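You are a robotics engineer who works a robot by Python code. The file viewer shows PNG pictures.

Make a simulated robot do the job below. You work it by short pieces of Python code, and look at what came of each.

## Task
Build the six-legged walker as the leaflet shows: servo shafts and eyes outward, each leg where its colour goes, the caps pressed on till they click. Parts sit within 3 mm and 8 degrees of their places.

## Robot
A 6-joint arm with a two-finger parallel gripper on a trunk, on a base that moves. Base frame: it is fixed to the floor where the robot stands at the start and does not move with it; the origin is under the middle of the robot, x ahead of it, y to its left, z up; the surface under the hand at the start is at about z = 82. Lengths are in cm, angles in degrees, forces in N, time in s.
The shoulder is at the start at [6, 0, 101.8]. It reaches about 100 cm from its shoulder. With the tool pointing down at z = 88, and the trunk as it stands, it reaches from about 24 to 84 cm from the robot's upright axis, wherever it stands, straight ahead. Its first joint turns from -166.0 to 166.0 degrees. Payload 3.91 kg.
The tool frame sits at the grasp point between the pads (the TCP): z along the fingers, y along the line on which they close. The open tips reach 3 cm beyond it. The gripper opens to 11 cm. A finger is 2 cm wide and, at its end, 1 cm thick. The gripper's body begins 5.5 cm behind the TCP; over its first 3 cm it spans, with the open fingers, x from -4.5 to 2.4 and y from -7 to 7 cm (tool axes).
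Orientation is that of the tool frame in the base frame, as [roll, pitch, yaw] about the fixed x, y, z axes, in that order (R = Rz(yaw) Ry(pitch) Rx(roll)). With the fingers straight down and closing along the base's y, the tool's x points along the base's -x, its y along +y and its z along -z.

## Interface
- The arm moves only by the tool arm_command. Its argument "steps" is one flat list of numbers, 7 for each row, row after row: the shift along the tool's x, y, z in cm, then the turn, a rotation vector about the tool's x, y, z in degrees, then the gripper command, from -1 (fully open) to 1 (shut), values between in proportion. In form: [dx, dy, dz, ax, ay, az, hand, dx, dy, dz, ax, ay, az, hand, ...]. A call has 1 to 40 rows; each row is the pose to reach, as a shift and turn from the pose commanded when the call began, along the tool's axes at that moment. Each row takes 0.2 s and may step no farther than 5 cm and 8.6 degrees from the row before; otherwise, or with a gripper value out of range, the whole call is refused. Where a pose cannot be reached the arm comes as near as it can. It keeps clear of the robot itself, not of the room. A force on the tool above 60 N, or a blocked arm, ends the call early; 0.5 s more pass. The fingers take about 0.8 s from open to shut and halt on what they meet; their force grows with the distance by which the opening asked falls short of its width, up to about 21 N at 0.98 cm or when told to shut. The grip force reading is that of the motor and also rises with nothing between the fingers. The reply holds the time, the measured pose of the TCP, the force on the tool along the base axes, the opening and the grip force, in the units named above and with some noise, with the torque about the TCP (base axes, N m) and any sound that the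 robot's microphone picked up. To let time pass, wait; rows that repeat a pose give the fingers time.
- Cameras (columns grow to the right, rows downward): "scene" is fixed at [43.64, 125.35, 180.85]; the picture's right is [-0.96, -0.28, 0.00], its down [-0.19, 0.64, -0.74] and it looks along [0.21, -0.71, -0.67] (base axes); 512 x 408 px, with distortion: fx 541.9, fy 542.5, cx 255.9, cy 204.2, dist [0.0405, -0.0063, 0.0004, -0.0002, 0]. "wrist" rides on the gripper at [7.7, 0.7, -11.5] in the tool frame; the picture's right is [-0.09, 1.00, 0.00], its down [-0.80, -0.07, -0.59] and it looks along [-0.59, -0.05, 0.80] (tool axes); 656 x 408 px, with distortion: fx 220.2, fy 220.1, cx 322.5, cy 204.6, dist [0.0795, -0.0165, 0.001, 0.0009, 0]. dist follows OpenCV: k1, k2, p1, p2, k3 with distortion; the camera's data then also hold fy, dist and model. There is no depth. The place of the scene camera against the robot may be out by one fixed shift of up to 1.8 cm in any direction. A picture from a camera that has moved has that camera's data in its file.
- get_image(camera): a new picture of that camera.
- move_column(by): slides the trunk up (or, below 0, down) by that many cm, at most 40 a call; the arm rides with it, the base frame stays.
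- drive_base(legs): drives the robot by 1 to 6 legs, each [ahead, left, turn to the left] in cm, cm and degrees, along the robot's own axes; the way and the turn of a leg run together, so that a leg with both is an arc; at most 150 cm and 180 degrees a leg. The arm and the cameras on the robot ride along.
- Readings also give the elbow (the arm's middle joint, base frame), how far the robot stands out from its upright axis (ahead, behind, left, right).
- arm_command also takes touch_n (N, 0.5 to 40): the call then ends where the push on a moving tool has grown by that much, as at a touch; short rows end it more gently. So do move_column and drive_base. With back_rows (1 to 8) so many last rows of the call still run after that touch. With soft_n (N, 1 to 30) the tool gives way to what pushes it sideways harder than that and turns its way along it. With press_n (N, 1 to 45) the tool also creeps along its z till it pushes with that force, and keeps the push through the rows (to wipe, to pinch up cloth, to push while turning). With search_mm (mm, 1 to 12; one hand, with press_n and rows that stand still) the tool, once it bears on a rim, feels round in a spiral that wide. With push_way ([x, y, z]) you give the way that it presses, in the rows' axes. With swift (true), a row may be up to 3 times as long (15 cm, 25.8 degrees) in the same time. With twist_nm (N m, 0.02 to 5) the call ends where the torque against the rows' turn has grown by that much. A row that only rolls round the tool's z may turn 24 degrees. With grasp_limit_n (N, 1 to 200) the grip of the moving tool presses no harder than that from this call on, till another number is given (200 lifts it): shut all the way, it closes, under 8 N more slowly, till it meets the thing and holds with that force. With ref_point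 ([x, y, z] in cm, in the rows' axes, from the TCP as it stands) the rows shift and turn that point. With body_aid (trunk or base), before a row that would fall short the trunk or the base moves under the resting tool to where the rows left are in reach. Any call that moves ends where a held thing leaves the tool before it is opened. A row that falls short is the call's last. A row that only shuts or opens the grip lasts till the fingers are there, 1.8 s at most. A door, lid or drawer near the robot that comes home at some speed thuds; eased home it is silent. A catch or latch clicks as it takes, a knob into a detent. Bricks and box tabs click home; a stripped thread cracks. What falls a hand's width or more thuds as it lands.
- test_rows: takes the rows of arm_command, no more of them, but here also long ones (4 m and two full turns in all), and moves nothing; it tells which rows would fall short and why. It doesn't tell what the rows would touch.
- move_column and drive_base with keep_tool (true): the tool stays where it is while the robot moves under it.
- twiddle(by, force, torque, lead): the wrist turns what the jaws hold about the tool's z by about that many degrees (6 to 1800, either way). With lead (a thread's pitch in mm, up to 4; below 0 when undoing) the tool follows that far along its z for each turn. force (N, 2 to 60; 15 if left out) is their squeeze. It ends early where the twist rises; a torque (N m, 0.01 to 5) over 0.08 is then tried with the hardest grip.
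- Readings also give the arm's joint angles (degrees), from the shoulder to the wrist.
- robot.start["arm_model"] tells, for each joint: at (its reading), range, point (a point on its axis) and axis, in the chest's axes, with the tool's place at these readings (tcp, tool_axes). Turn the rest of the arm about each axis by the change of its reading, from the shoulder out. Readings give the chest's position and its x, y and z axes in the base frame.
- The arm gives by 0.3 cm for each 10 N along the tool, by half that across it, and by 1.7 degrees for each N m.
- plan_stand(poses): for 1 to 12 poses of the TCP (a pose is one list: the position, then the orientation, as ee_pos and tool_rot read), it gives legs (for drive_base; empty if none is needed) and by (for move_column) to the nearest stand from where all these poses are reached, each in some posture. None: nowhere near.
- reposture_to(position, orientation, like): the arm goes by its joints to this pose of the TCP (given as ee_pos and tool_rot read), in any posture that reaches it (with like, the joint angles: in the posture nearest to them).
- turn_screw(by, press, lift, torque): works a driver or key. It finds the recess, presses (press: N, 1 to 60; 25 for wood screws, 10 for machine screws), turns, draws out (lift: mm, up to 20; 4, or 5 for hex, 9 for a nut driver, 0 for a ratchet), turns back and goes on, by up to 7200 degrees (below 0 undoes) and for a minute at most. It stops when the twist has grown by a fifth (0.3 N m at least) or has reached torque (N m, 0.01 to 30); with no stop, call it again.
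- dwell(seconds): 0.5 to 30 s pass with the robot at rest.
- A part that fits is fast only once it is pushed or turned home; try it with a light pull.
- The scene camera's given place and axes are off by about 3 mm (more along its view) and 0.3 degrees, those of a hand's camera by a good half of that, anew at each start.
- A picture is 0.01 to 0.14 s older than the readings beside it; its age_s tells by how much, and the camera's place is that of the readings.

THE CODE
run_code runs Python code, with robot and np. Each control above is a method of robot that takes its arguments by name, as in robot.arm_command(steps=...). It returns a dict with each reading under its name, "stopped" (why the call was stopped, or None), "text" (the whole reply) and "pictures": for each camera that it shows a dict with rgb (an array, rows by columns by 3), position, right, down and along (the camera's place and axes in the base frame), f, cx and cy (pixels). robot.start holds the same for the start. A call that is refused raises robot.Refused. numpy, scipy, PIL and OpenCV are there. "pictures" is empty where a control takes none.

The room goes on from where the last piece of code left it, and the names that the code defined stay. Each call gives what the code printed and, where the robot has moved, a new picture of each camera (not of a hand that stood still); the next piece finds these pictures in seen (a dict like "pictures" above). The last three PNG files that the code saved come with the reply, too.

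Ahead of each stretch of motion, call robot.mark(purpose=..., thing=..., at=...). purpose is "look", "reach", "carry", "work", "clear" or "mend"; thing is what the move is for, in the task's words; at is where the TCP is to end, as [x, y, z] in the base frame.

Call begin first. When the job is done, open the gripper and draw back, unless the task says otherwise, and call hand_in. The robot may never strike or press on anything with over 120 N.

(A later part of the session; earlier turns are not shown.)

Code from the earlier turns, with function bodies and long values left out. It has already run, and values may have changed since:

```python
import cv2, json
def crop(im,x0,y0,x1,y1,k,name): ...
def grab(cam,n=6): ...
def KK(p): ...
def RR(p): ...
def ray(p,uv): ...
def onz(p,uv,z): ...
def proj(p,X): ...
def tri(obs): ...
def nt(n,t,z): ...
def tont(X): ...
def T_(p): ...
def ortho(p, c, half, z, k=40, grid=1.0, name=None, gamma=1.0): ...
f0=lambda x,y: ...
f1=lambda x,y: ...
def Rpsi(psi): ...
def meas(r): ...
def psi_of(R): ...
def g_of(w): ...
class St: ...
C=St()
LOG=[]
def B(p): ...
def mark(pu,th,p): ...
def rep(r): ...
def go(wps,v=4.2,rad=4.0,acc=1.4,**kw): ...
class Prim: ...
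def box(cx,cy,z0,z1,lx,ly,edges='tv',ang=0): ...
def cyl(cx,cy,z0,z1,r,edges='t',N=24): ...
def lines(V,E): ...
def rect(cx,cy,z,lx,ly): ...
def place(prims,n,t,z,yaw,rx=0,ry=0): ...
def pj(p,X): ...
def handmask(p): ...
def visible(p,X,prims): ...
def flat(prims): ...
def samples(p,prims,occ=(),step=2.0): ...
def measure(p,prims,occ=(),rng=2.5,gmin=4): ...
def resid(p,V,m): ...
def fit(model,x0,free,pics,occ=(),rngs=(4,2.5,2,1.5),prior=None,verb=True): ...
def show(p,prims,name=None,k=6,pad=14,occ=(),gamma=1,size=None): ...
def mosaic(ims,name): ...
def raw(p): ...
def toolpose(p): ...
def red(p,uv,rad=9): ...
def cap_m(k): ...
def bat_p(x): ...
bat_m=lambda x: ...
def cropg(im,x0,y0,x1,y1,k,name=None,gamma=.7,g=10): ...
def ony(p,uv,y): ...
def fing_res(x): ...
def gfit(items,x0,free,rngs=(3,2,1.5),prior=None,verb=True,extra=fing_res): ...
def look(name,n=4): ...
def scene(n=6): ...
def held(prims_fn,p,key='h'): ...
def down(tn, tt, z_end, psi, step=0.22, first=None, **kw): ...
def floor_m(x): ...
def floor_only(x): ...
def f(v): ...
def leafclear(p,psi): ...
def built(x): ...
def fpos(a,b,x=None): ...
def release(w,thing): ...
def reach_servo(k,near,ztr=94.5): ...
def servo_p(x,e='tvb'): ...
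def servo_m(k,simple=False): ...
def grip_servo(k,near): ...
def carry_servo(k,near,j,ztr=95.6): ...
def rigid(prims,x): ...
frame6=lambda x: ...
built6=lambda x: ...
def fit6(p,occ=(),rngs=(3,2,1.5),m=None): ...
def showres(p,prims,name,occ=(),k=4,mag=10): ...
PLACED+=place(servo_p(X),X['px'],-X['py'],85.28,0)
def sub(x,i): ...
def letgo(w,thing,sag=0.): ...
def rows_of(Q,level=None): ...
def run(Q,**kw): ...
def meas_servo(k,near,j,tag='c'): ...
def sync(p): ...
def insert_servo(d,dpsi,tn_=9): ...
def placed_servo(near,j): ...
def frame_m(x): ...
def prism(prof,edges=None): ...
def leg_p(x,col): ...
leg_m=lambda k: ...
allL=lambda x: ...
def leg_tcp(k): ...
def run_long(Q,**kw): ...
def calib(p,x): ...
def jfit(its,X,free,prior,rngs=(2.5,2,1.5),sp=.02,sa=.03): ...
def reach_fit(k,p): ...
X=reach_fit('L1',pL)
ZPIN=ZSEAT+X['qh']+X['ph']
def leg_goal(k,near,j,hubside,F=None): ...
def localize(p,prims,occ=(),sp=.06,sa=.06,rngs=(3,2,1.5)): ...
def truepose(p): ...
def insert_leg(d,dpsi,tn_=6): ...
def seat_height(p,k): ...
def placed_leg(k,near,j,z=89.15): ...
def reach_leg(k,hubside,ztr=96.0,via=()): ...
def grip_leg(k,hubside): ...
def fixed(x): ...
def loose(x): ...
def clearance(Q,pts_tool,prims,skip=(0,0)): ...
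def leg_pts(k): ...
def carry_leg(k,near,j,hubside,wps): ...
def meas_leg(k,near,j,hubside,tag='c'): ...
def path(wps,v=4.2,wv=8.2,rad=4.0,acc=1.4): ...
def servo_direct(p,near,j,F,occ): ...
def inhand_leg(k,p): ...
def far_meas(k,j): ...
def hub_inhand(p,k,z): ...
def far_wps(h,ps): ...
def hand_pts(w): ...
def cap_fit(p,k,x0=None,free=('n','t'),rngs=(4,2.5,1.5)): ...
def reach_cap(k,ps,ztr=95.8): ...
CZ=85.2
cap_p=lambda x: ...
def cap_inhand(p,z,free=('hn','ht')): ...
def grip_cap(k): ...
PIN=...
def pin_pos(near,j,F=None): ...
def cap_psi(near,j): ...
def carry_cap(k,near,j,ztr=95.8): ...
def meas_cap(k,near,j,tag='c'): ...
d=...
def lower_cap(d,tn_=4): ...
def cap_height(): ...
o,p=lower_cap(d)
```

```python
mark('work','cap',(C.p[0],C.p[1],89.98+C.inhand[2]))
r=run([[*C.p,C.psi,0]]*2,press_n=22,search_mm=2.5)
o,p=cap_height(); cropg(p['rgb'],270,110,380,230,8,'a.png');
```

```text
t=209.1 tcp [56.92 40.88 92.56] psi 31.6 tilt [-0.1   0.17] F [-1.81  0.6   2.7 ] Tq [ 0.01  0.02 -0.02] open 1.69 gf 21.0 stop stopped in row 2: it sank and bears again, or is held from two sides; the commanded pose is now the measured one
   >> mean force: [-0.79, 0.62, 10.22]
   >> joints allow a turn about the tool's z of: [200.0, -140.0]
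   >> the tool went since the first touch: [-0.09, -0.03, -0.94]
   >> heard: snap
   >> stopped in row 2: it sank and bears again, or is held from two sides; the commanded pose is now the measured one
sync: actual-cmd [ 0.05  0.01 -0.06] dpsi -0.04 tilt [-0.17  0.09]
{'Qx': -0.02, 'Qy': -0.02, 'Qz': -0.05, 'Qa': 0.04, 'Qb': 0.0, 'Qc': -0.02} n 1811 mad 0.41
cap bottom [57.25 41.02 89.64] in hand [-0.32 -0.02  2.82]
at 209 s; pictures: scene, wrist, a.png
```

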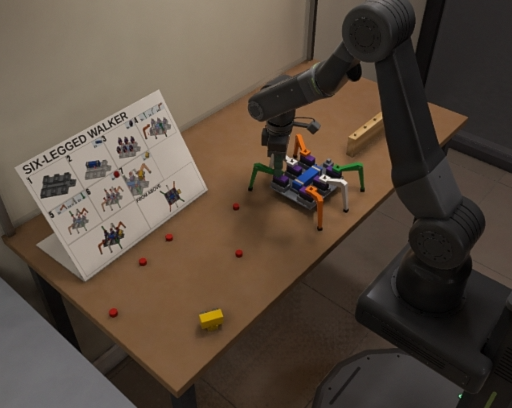

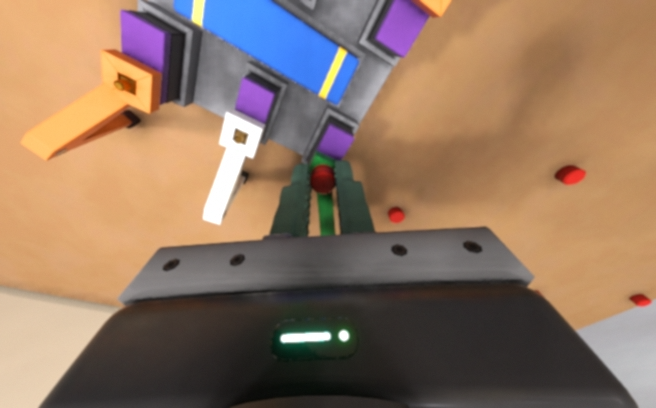

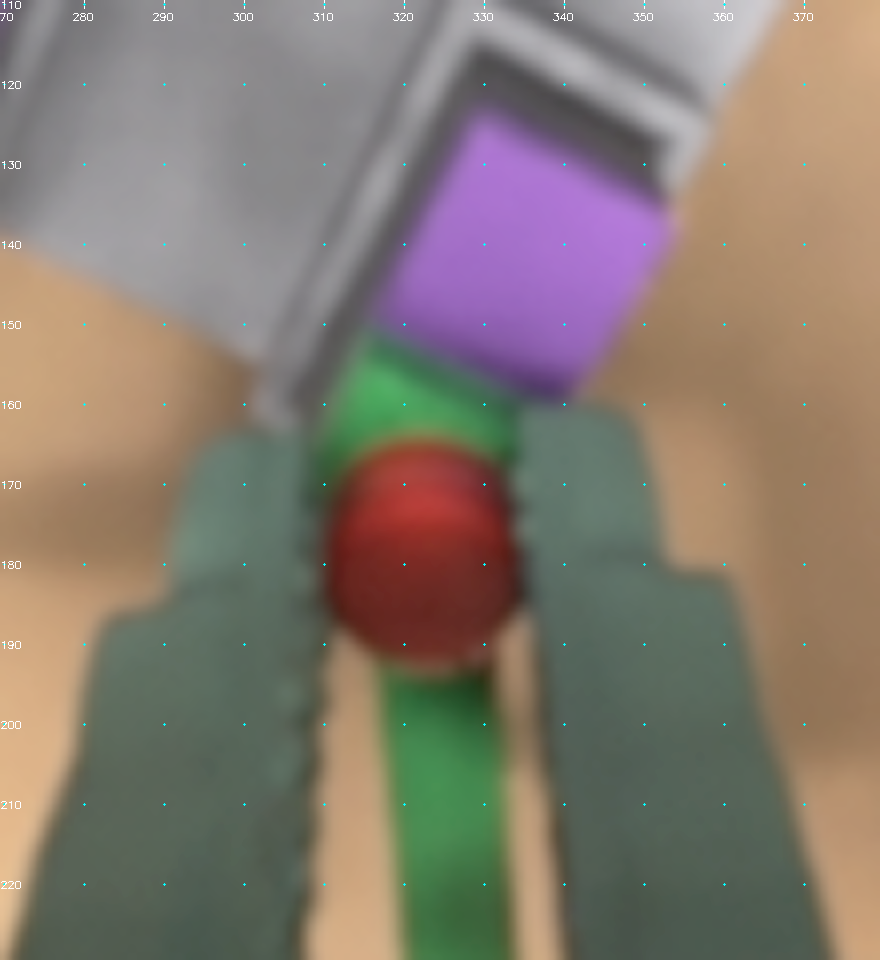

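```python
def placed_cap(near,j): PLACED.extend(place(cap_p(X),(-1 if near else 1)*(X['px']+X['so']),j*X['py'],90.02,0))
placed_cap(False,1); letgo(3.6,'cap'); p=reach_cap('c5',40)
show(p,built(X),'b.png',size=1200);
```

```text
t=209.8 tcp [57.15 40.78 92.42] psi 31.6 tilt [-0.24  0.2 ] F [-1.73  0.42 -0.1 ] Tq [ 0.01 -0.   -0.01] open 3.62 gf 0.0 stop None
   >> mean force: [-0.87, 0.43, 2.06]
   >> joints allow a turn about the tool's z of: [200.0, -140.0]
9 clearance 0.2 8.6
t=212.4 tcp [61.47 53.21 88.39] psi 39.9 tilt [ 0.14 -0.01] F [ 0.16  0.62 -0.3 ] Tq [-0.02 -0.02 -0.01] open 3.62 gf 0.0 stop None
   >> joints allow a turn about the tool's z of: [190.0, -140.0]
sync: actual-cmd [0.08 0.12 0.03] dpsi 0.01 tilt [ 0.27 -0.13]
{'c5n': 61.455, 'c5t': 53.163} n 38 mad 0.19
moved vs estimate [0.1, -0.02]
at 212 s; pictures: scene, wrist, a.png, b.png
```

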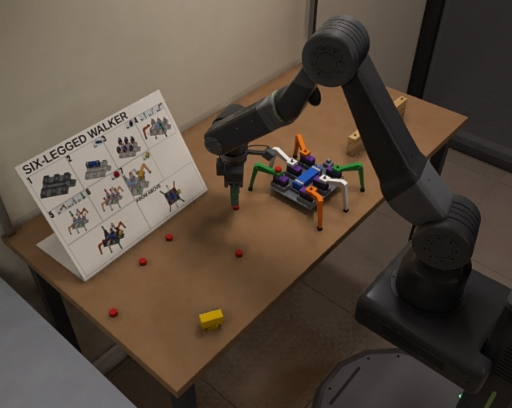

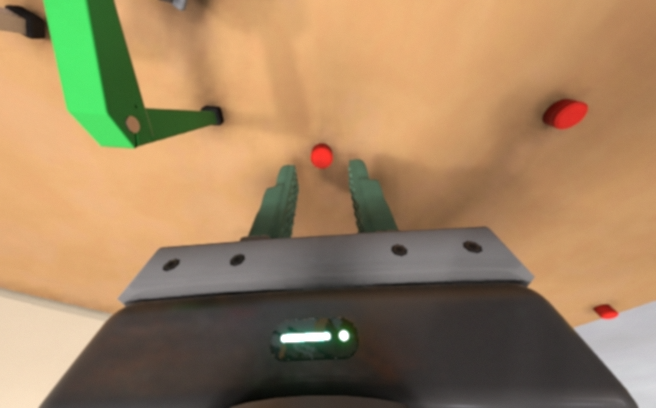

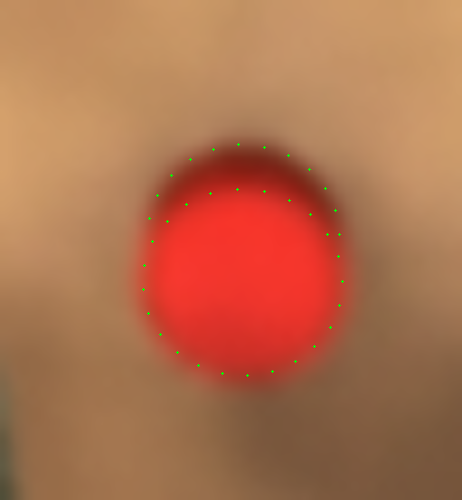

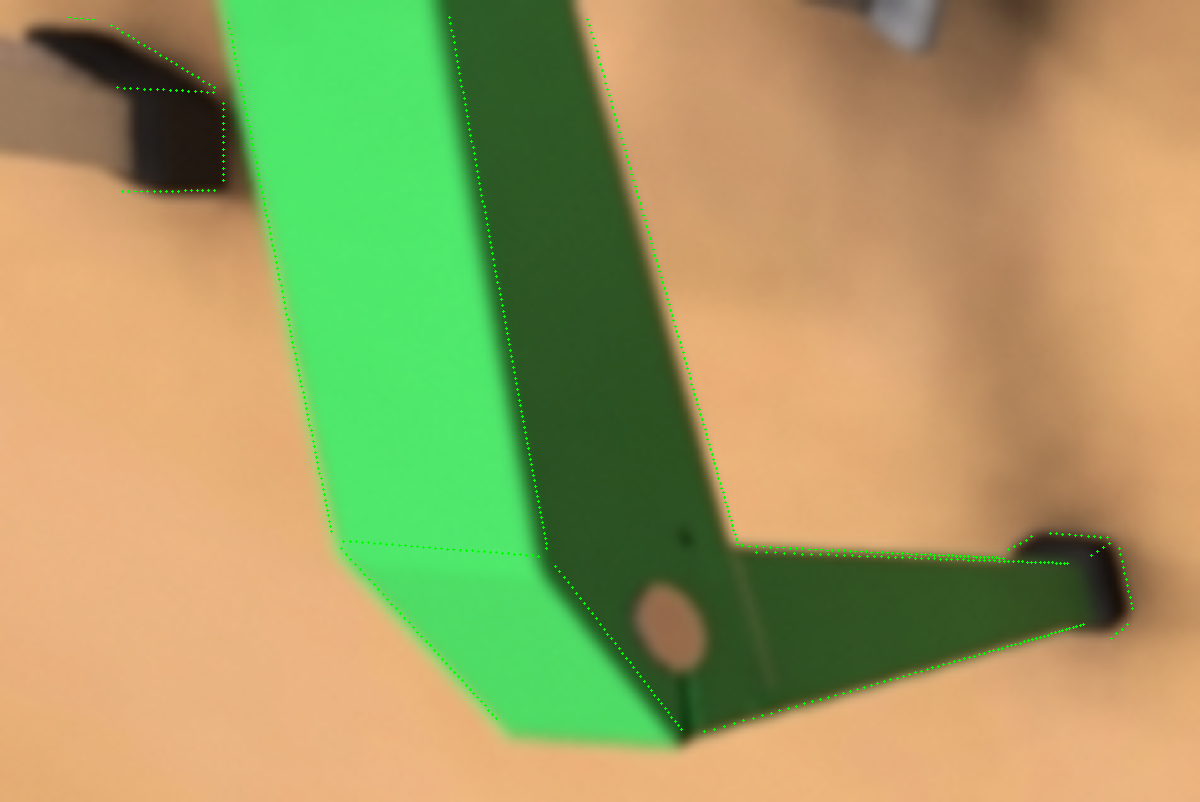

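```python
if grip_cap('c5'): d=carry_cap('c5',True,-1)
```

```text
t=214.4 tcp [61.54 52.97 85.26] psi 39.9 tilt [ 0.06 -0.08] F [0.05 0.13 0.1 ] Tq [-0.01 -0.    0.04] open 1.65 gf 20.9 stop None
   >> joints allow a turn about the tool's z of: [190.0, -140.0]
sync: actual-cmd [ 0.   -0.23 -0.02] dpsi -0.09 tilt [-0.01 -0.13]
in hand [-0.07 -0.03  2.76]
13 clearance 1.0 7.3
t=217.9 tcp [45.9  29.12 93.96] psi 32.1 tilt [ 0.05 -0.08] F [ 0.82  0.37 -0.8 ] Tq [-0.02  0.01  0.02] open 1.65 gf 21.6 stop None
   >> joints allow a turn about the tool's z of: [220.0, -120.0]
sync: actual-cmd [ 0.01 -0.12 -0.23] dpsi 0.39 tilt [ 0.   -0.13]
in hand now [-0.04 -0.    2.76]
{'n': 51.414, 't': 34.766, 'yaw': -0.405, 'fdz': -0.011} n 319 mad 0.30
{'n': 51.485, 't': 34.821, 'yaw': -0.319, 'fdz': -0.08, 'frx': 0.055, 'fry': -0.122} n 915 mad 0.32
correction [ 0.03 -0.12] [ 0.11 -0.08]
at 218 s; pictures: scene, wrist, a.png, b.png
```

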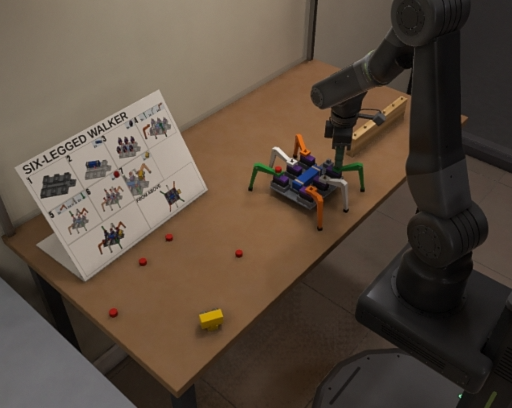

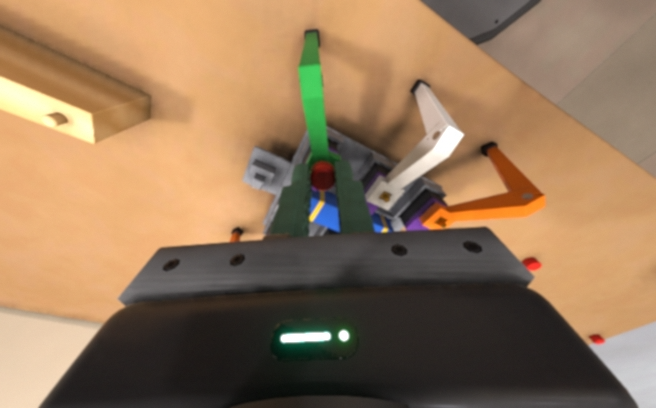

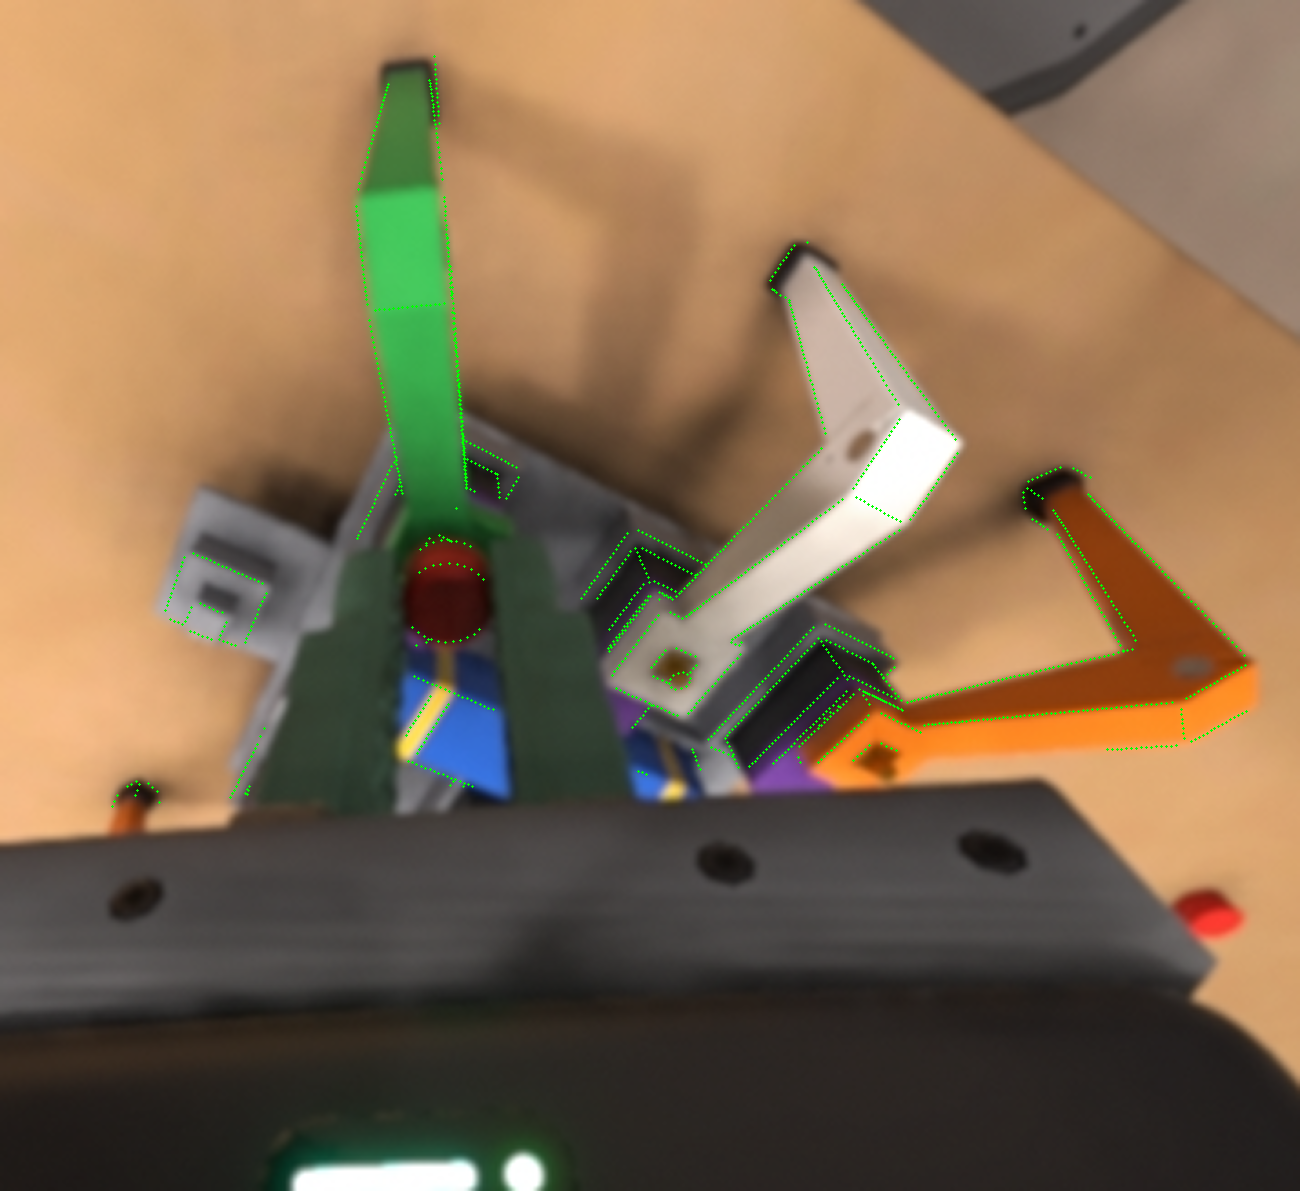

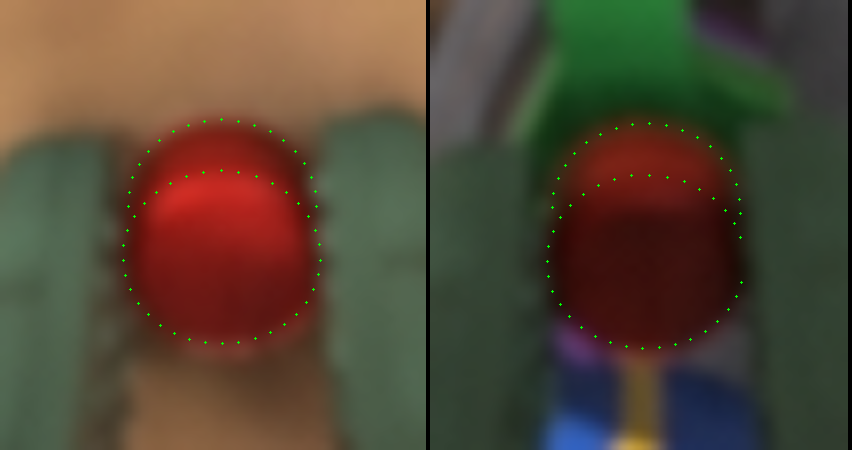

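```python
def press_cap(near,j):
    mark('work','cap',(C.p[0],C.p[1],89.98+C.inhand[2]))
    r=run([[*C.p,C.psi,0]]*2,press_n=22,search_mm=2.5)
    o,p=cap_height(); cropg(p['rgb'],270,110,380,230,8,'a.png')
    return 'snap' in r['text'].split('heard:')[-1] and 'heard:' in r['text']
o,p=lower_cap(d*.85); print('off',o[:2]-pin_pos(True,-1))
ok=press_cap(True,-1); print(ok)
```

```text
t=220.3 tcp [45.93 29.17 92.7 ] psi 32.1 tilt [ 0.05 -0.08] F [-0.79 -0.69  2.5 ] Tq [-0.02  0.01 -0.02] open 1.65 gf 20.9 stop stopped in row 9: the force on the tool changed by as much as was asked; the commanded pose now lies on the row's line, as far along as the tool got
   >> joints allow a turn about the tool's z of: [220.0, -120.0]
   >> heard: snap
   >> stopped in row 9: the force on the tool changed by as much as was asked; the commanded pose now lies on the row's line, as far along as the tool got
sync: actual-cmd [-0.12 -0.18  0.04] dpsi -0.08 tilt [-0.12 -0.05]
{'Qx': 0.05, 'Qy': 0.12, 'Qz': -0.01, 'Qa': -0.02, 'Qb': 0.06, 'Qc': -0.05} n 935 mad 0.30
cap bottom [45.93 29.13 89.97] in hand [-0.07 -0.01  2.76]
off [0.04 0.09]
t=237.2 tcp [45.74 29.17 92.69] psi 32.2 tilt [ 0.05 -0.08] F [ 1.1  -3.13  6.2 ] Tq [-0.18 -0.03 -0.09] open 1.71 gf 21.2 stop None
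   >> mean force: [-1.56, 0.84, 7.7]
   >> joints allow a turn about the tool's z of: [220.0, -120.0]
   >> the tool went since the first touch: [-0.02, 0.2, -0.15]
sync: actual-cmd [ 0.13  0.   -0.14] dpsi 0.27 tilt [ 0.04 -0.31]
{'Qx': -0.05, 'Qy': -0.06, 'Qz': 0.19, 'Qa': -0.06, 'Qb': -0.09, 'Qc': 0.08} n 817 mad 0.34
cap bottom [45.94 29.16 89.96] in hand [-0.14 -0.03  2.76]
False
at 237 s; pictures: scene, wrist, a.png
```

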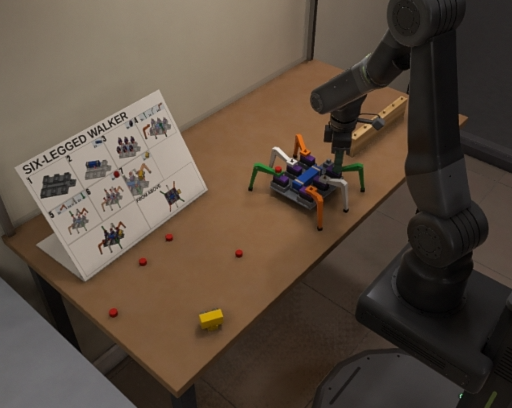

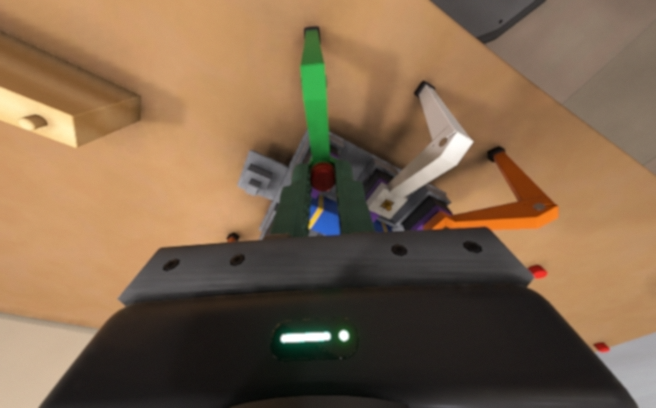

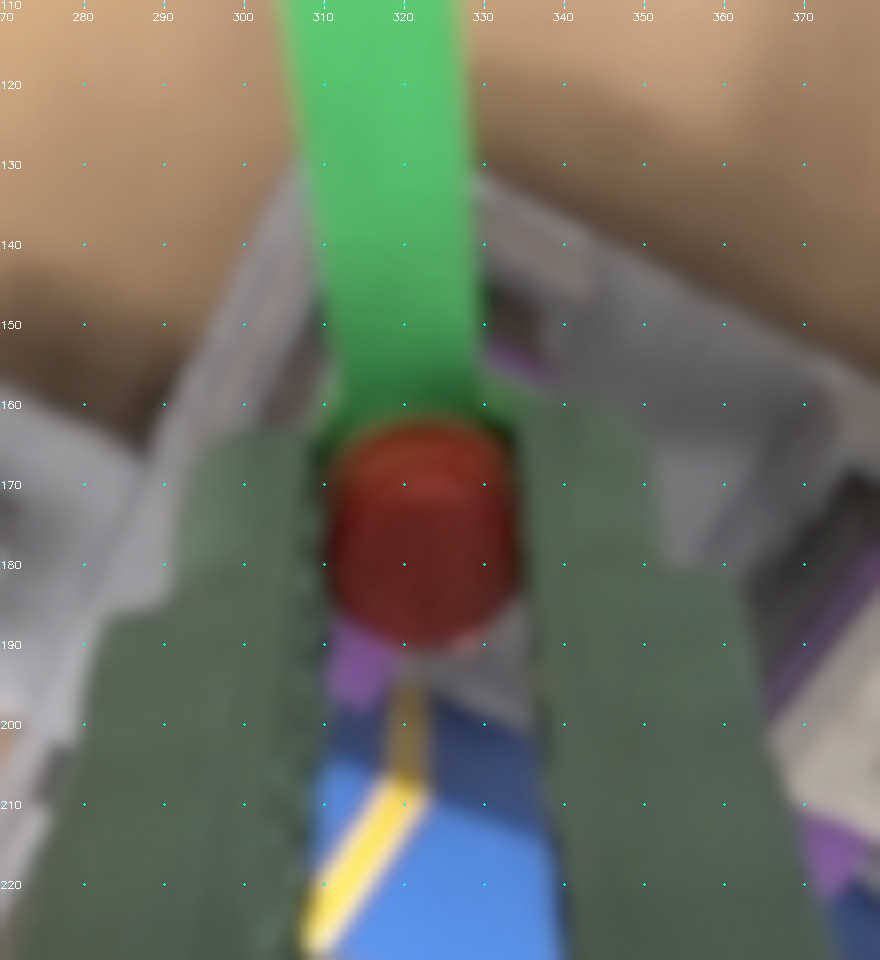

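```python
def snapped(r): return 'heard:' in r['text'] and ('snap' in r['text'].split('heard:')[1].split('\n')[0] or 'click' in r['text'].split('heard:')[1].split('\n')[0])
placed_cap(True,-1); letgo(3.6,'cap')
p=look('rel'); F=fit(built6,X,['n','t','yaw','fdz'],[p],prior=dict(fdz=.05)); show(p,built6(F),'b.png',size=1200)
p=reach_cap('c4',-16,ztr=96)
```

```text
t=238.6 tcp [45.77 29.23 92.67] psi 32.0 tilt [-0.06 -0.28] F [-0.37 -0.39 -0.6 ] Tq [-0.    0.01 -0.02] open 3.61 gf 0.0 stop None
   >> mean force: [-0.12, -0.57, 0.15]
   >> joints allow a turn about the tool's z of: [220.0, -120.0]
sync: actual-cmd [ 0.08  0.01 -0.29] dpsi -0.24 tilt [-0.13 -0.38]
{'n': 51.525, 't': 34.886, 'yaw': -0.468, 'fdz': -0.168} n 996 mad 0.36
14 clearance 0.1 19.6
t=242.4 tcp [49.59 65.58 88.5 ] psi -16.5 tilt [0.28 0.23] F [-0.83 -0.6  -0.9 ] Tq [-0.03  0.03 -0.03] open 3.61 gf 0.0 stop None
   >> joints allow a turn about the tool's z of: [120.0, -220.0]
sync: actual-cmd [0.37 0.28 0.03] dpsi -0.45 tilt [0.21 0.29]
{'c4n': 49.34, 'c4t': 65.364} n 38 mad 0.14
moved vs estimate [0.06, -0.01]
at 242 s; pictures: scene, wrist, b.png, a.png
```

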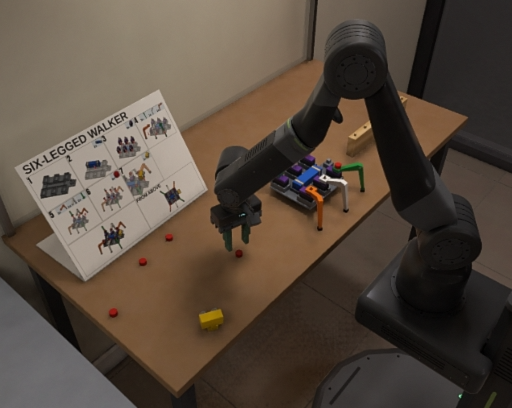

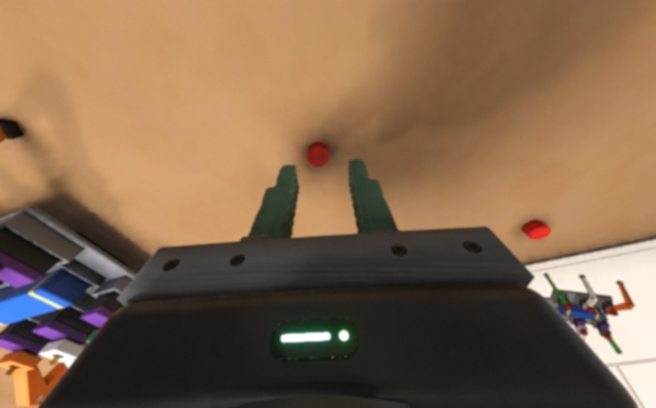

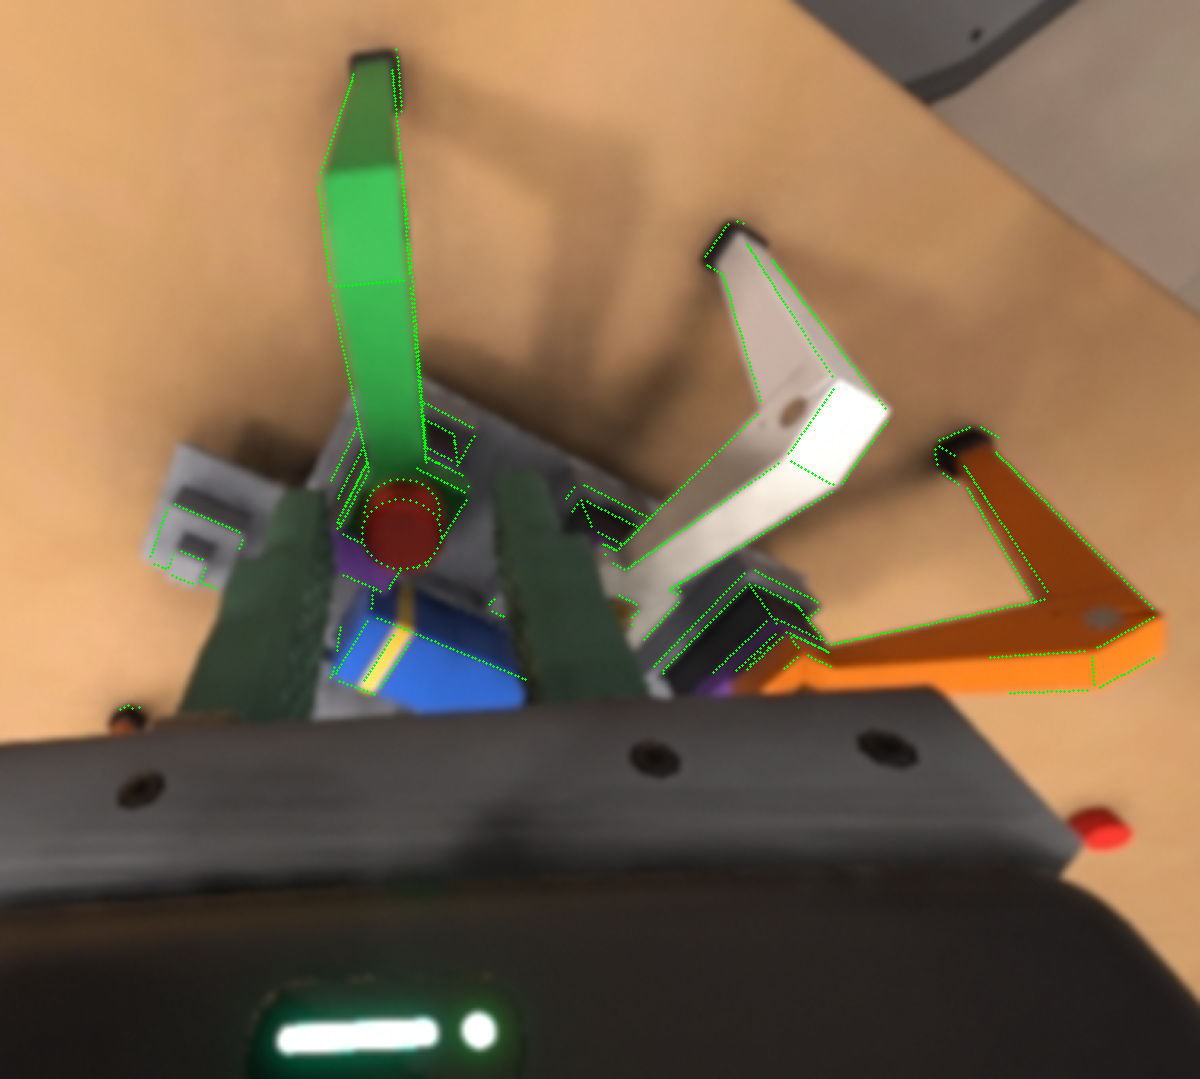

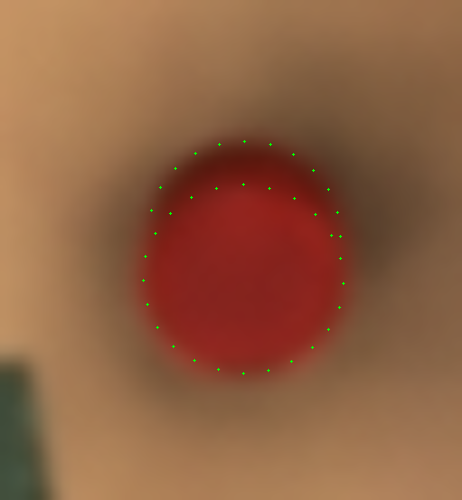

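```python
X.update(n=51.47,t=34.92,yaw=-.52)
if grip_cap('c4'): d=carry_cap('c4',True,1)
```

```text
t=244.4 tcp [49.28 65.37 85.34] psi -16.5 tilt [0.25 0.13] F [-0.97  0.44  0.2 ] Tq [ 0.    0.02 -0.01] open 1.67 gf 21.7 stop None
   >> joints allow a turn about the tool's z of: [120.0, -220.0]
sync: actual-cmd [-0.12  0.04  0.01] dpsi 0.03 tilt [0.02 0.11]
in hand [-0.08 -0.02  2.82]
12 clearance 1.0 18.4
t=247.9 tcp [45.9  41.01 94.11] psi -33.3 tilt [0.14 0.39] F [-0.38 -0.61 -0.2 ] Tq [ 0.01  0.03 -0.02] open 1.68 gf 21.0 stop None
   >> joints allow a turn about the tool's z of: [130.0, -200.0]
sync: actual-cmd [ 0.04 -0.02 -0.11] dpsi -0.33 tilt [-0.05  0.31]
in hand now [-0.11 -0.03  2.82]
{'n': 51.445, 't': 34.94, 'yaw': -0.454, 'fdz': -0.1} n 321 mad 0.38
{'n': 51.47, 't': 34.937, 'yaw': -0.592, 'fdz': -0.119, 'frx': 0.083, 'fry': 0.396} n 890 mad 0.39
correction [-0.09  0.05] [-0.05  0.06]
at 248 s; pictures: scene, wrist, a.png, b.png
```

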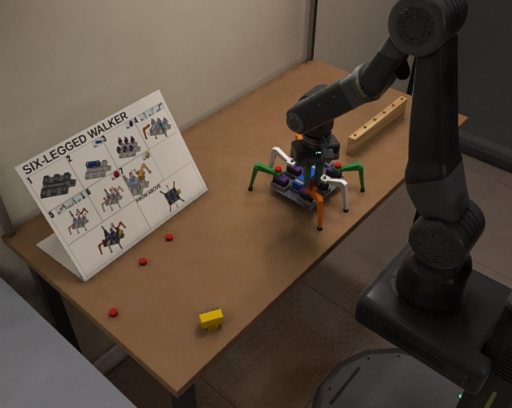

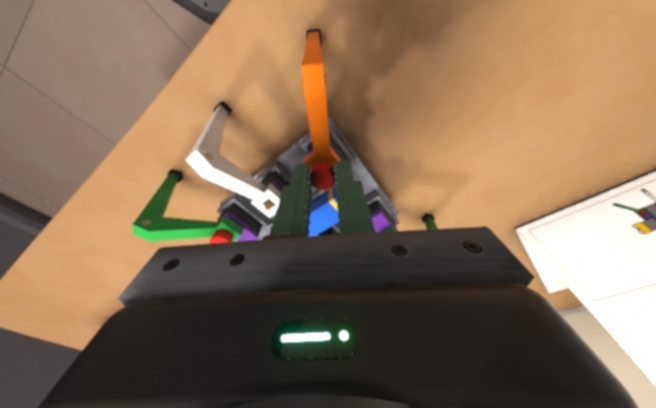

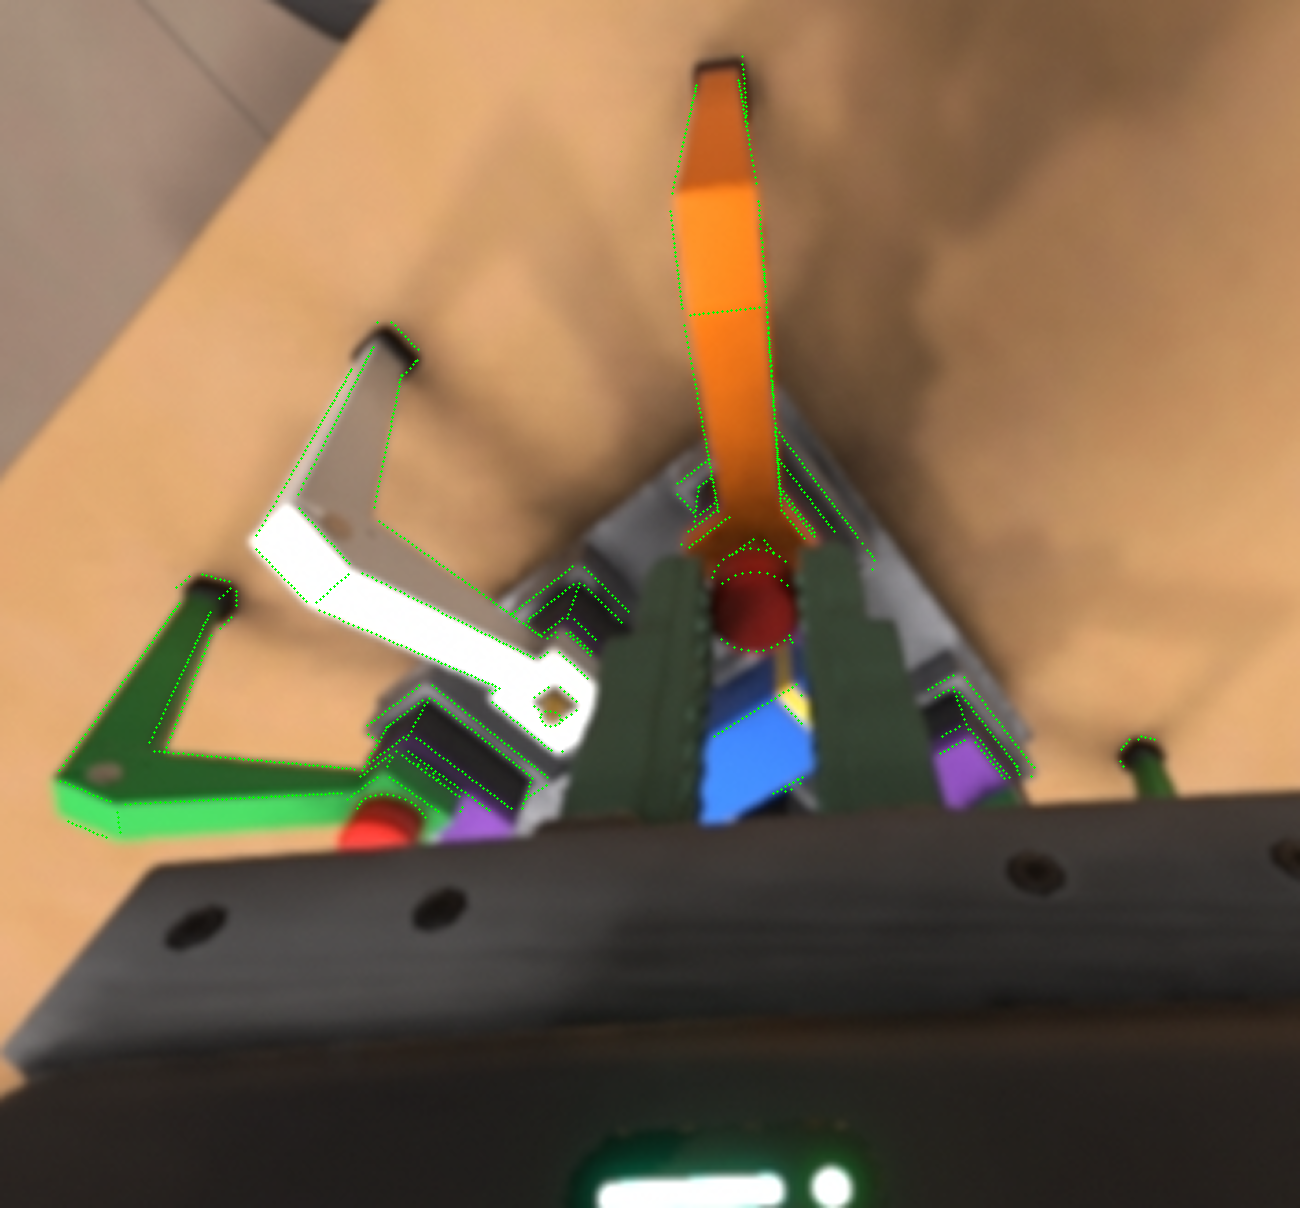

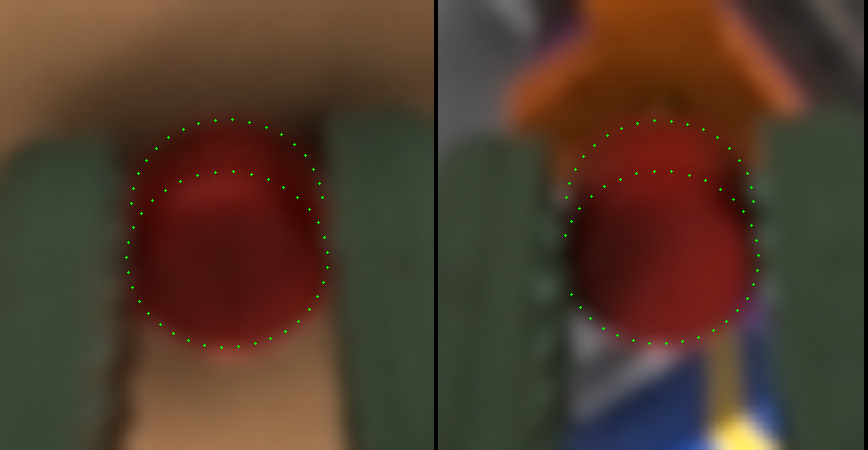

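```python
def fit_cap(d,near,j):
    o,p=lower_cap(d*.8,8); ok=snapped(LOG[-1]); print('off',o[:2]-pin_pos(near,j),'snap',ok)
    if not ok and o[2]>90.35:
        press_cap(near,j); ok=snapped(LOG[-1])
    else: cropg(p['rgb'],270,110,380,230,8,'a.png')
    return ok
ok=fit_cap(d,True,1); print(ok)
```

```text
t=250.7 tcp [45.84 41.02 92.83] psi -33.4 tilt [0.14 0.39] F [1.67 0.43 1.3 ] Tq [-0.   -0.07 -0.02] open 1.68 gf 21.4 stop stopped in row 9: the force on the tool changed by as much as was asked; the commanded pose now lies on the row's line, as far along as the tool got
   >> joints allow a turn about the tool's z of: [130.0, -200.0]
   >> heard: snap
   >> stopped in row 9: the force on the tool changed by as much as was asked; the commanded pose now lies on the row's line, as far along as the tool got
sync: actual-cmd [ 0.09  0.02 -0.02] dpsi 0.09 tilt [0.08 0.12]
{'Qx': -0.0, 'Qy': 0.01, 'Qz': 0.01, 'Qa': 0.02, 'Qb': -0.07, 'Qc': -0.06} n 803 mad 0.32
cap bottom [46.01 40.99 90.  ] in hand [-0.1  -0.04  2.82]
off [ 0.03 -0.01] snap True
True
at 251 s; pictures: scene, wrist, a.png
```

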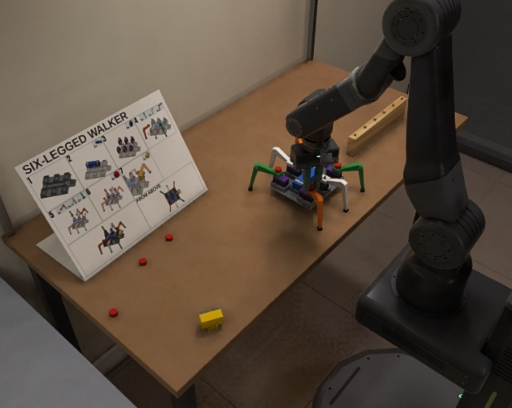

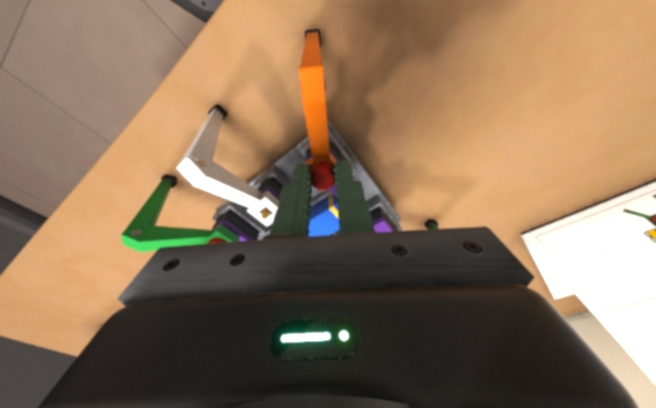

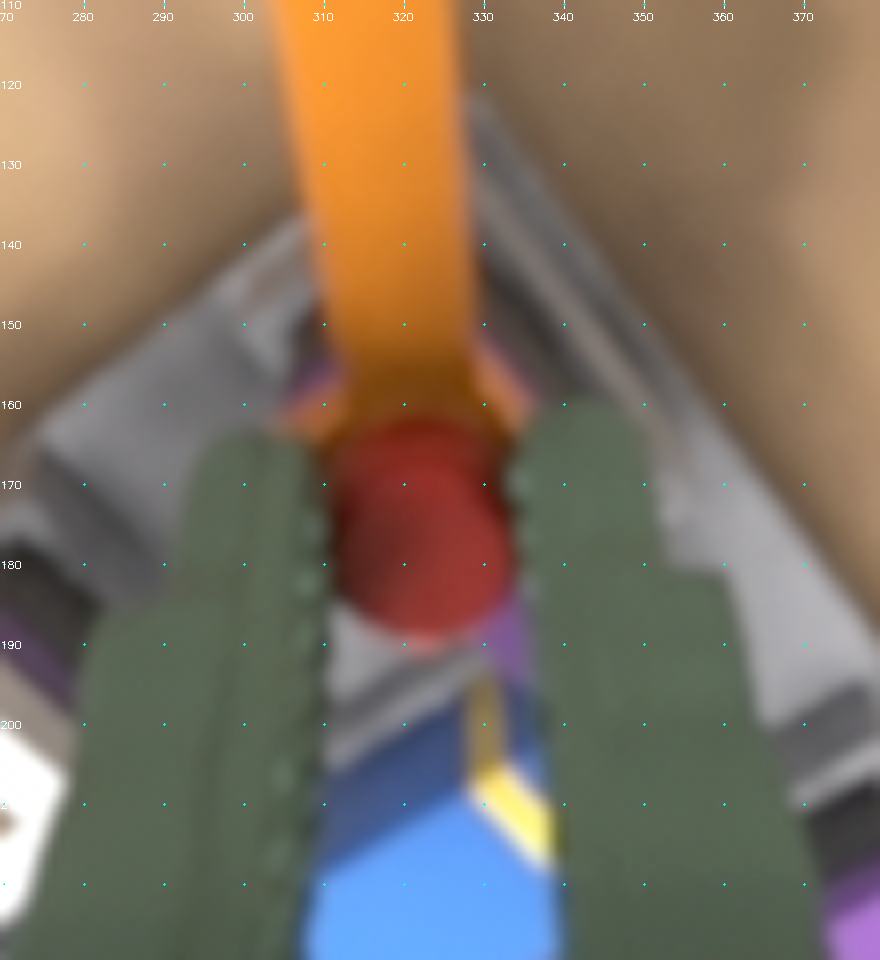

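```python
placed_cap(True,1); letgo(3.6,'cap'); print(leafclear((X['c3n'],X['c3t'],CZ),-4)); p=reach_cap('c3',-4,ztr=96)
```

```text
t=251.6 tcp [45.79 41.03 92.82] psi -33.3 tilt [0.14 0.39] F [-0.19 -0.31  0.1 ] Tq [-0.   -0.02  0.02] open 3.56 gf 0.0 stop None
   >> mean force: [0.54, -0.3, 0.79]
   >> joints allow a turn about the tool's z of: [130.0, -200.0]
[ 4.05  5.01 10.04  3.83]
15 clearance 0.4 5.0
t=255.6 tcp [66.3  72.79 88.55] psi -4.2 tilt [-0.09  0.11] F [ 0.45  0.21 -0.5 ] Tq [-0.03 -0.03  0.  ] open 3.56 gf 0.0 stop None
   >> joints allow a turn about the tool's z of: [130.0, -200.0]
sync: actual-cmd [-0.06 -0.09 -0.03] dpsi -0.21 tilt [-0.1   0.05]
{'c3n': 66.352, 'c3t': 72.633} n 38 mad 0.20
moved vs estimate [-0.0, -0.2]
at 256 s; pictures: scene, wrist, a.png
```

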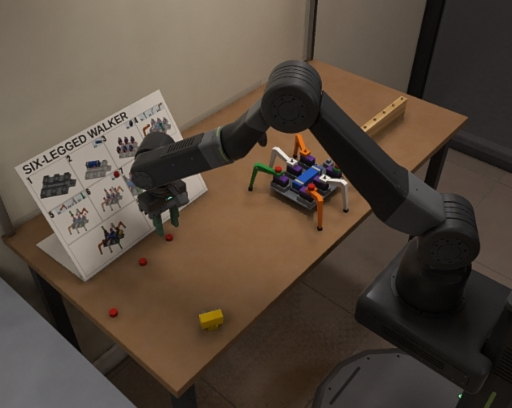

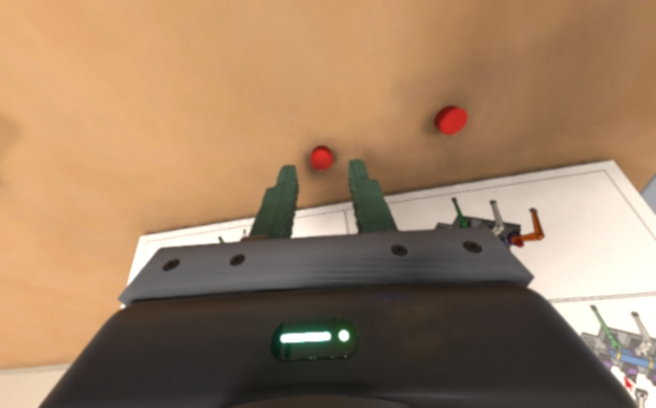

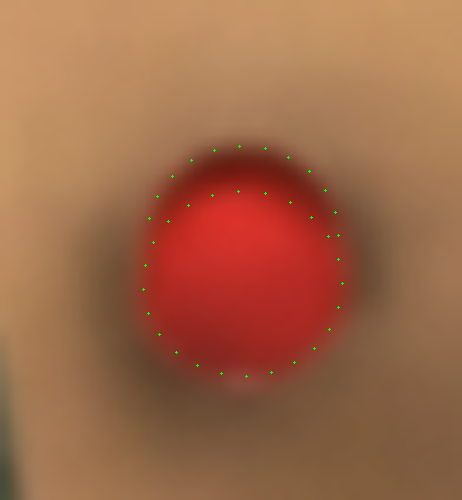

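```python
if grip_cap('c3'): d=carry_cap('c3',False,-1,ztr=96)
```

```text
t=257.4 tcp [66.26 72.56 85.46] psi -4.2 tilt [-0.2   0.01] F [ 0.35  1.15 -0.4 ] Tq [ 0.03  0.03 -0.01] open 1.68 gf 21.0 stop None
   >> joints allow a turn about the tool's z of: [130.0, -200.0]
sync: actual-cmd [-0.09 -0.   -0.01] dpsi -0.00 tilt [-0.25 -0.06]
in hand [-0.12 -0.03  2.87]
17 clearance 1.1 4.0
t=262.0 tcp [56.93 28.88 94.1 ] psi -32.5 tilt [-0.06  0.28] F [-0.67  0.02 -0.3 ] Tq [-0.03  0.03  0.01] open 1.68 gf 21.1 stop None
   >> joints allow a turn about the tool's z of: [150.0, -190.0]
sync: actual-cmd [ 0.17 -0.09 -0.06] dpsi 0.57 tilt [-0.12  0.36]
in hand now [-0.14 -0.03  2.87]
{'n': 51.475, 't': 34.94, 'yaw': -0.688, 'fdz': -0.112} n 992 mad 0.41
{'n': 51.457, 't': 34.957, 'yaw': -0.664, 'fdz': -0.08, 'frx': -0.415, 'fry': 0.519} n 1776 mad 0.44
correction [-0.19  0.09] [-0.21  0.11]
at 262 s; pictures: scene, wrist, a.png, b.png
```

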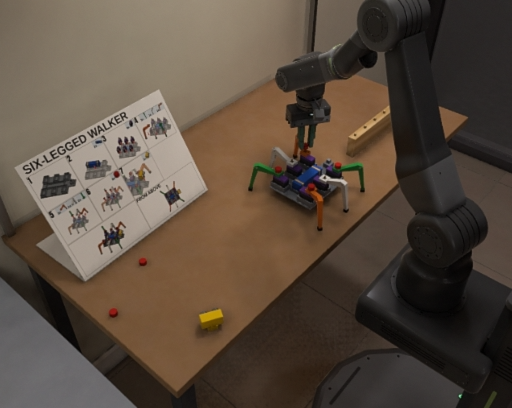

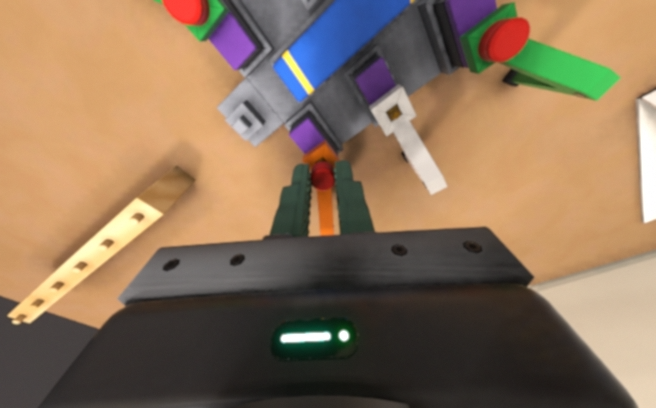

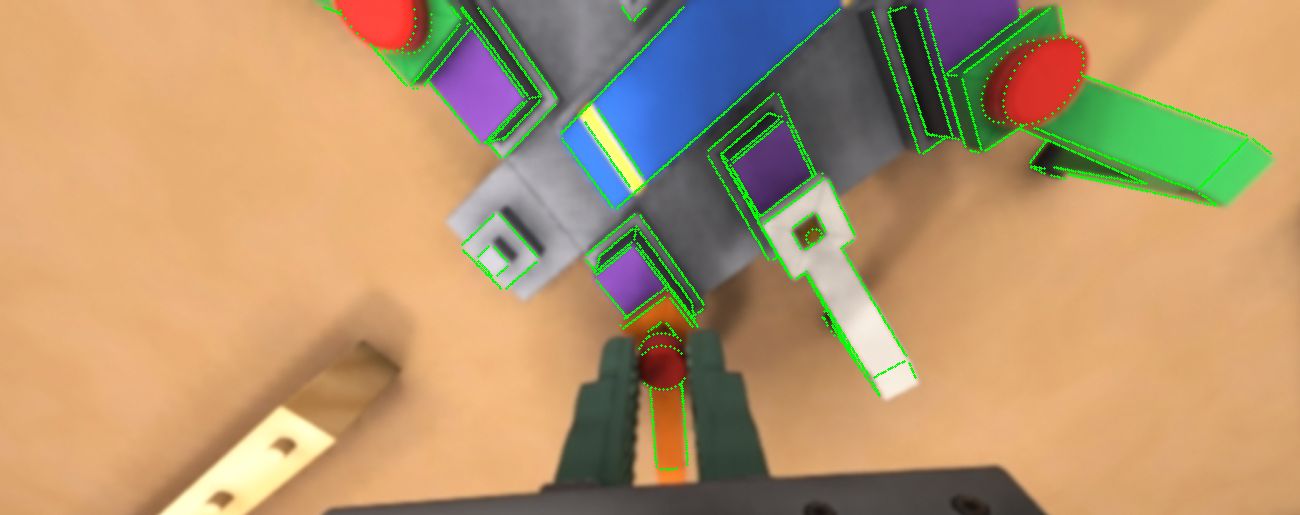

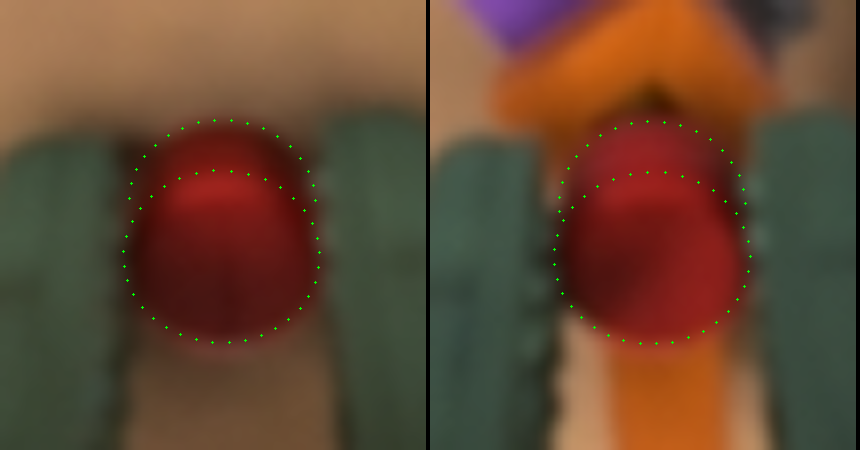

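```python
ok=fit_cap(d*1.1,False,-1); print(ok)
```

```text
t=264.7 tcp [56.87 28.99 92.94] psi -32.5 tilt [-0.11  0.19] F [ 0.08 -1.39  0.9 ] Tq [-0.04 -0.02 -0.03] open 1.68 gf 20.7 stop stopped in row 10: the force on the tool changed by as much as was asked; the commanded pose now lies on the row's line, as far along as the tool got
   >> joints allow a turn about the tool's z of: [150.0, -190.0]
   >> heard: snap
   >> stopped in row 10: the force on the tool changed by as much as was asked; the commanded pose now lies on the row's line, as far along as the tool got
sync: actual-cmd [-0.07 -0.03 -0.14] dpsi -0.01 tilt [-0.15  0.2 ]
{'Qx': 0.01, 'Qy': -0.02, 'Qz': 0.11, 'Qa': -0.0, 'Qb': -0.17, 'Qc': -0.04} n 1804 mad 0.39
cap bottom [56.92 28.89 90.04] in hand [-0.13 -0.04  2.87]
off [ 0.02 -0.  ] snap True
True
at 265 s; pictures: scene, wrist, a.png
```

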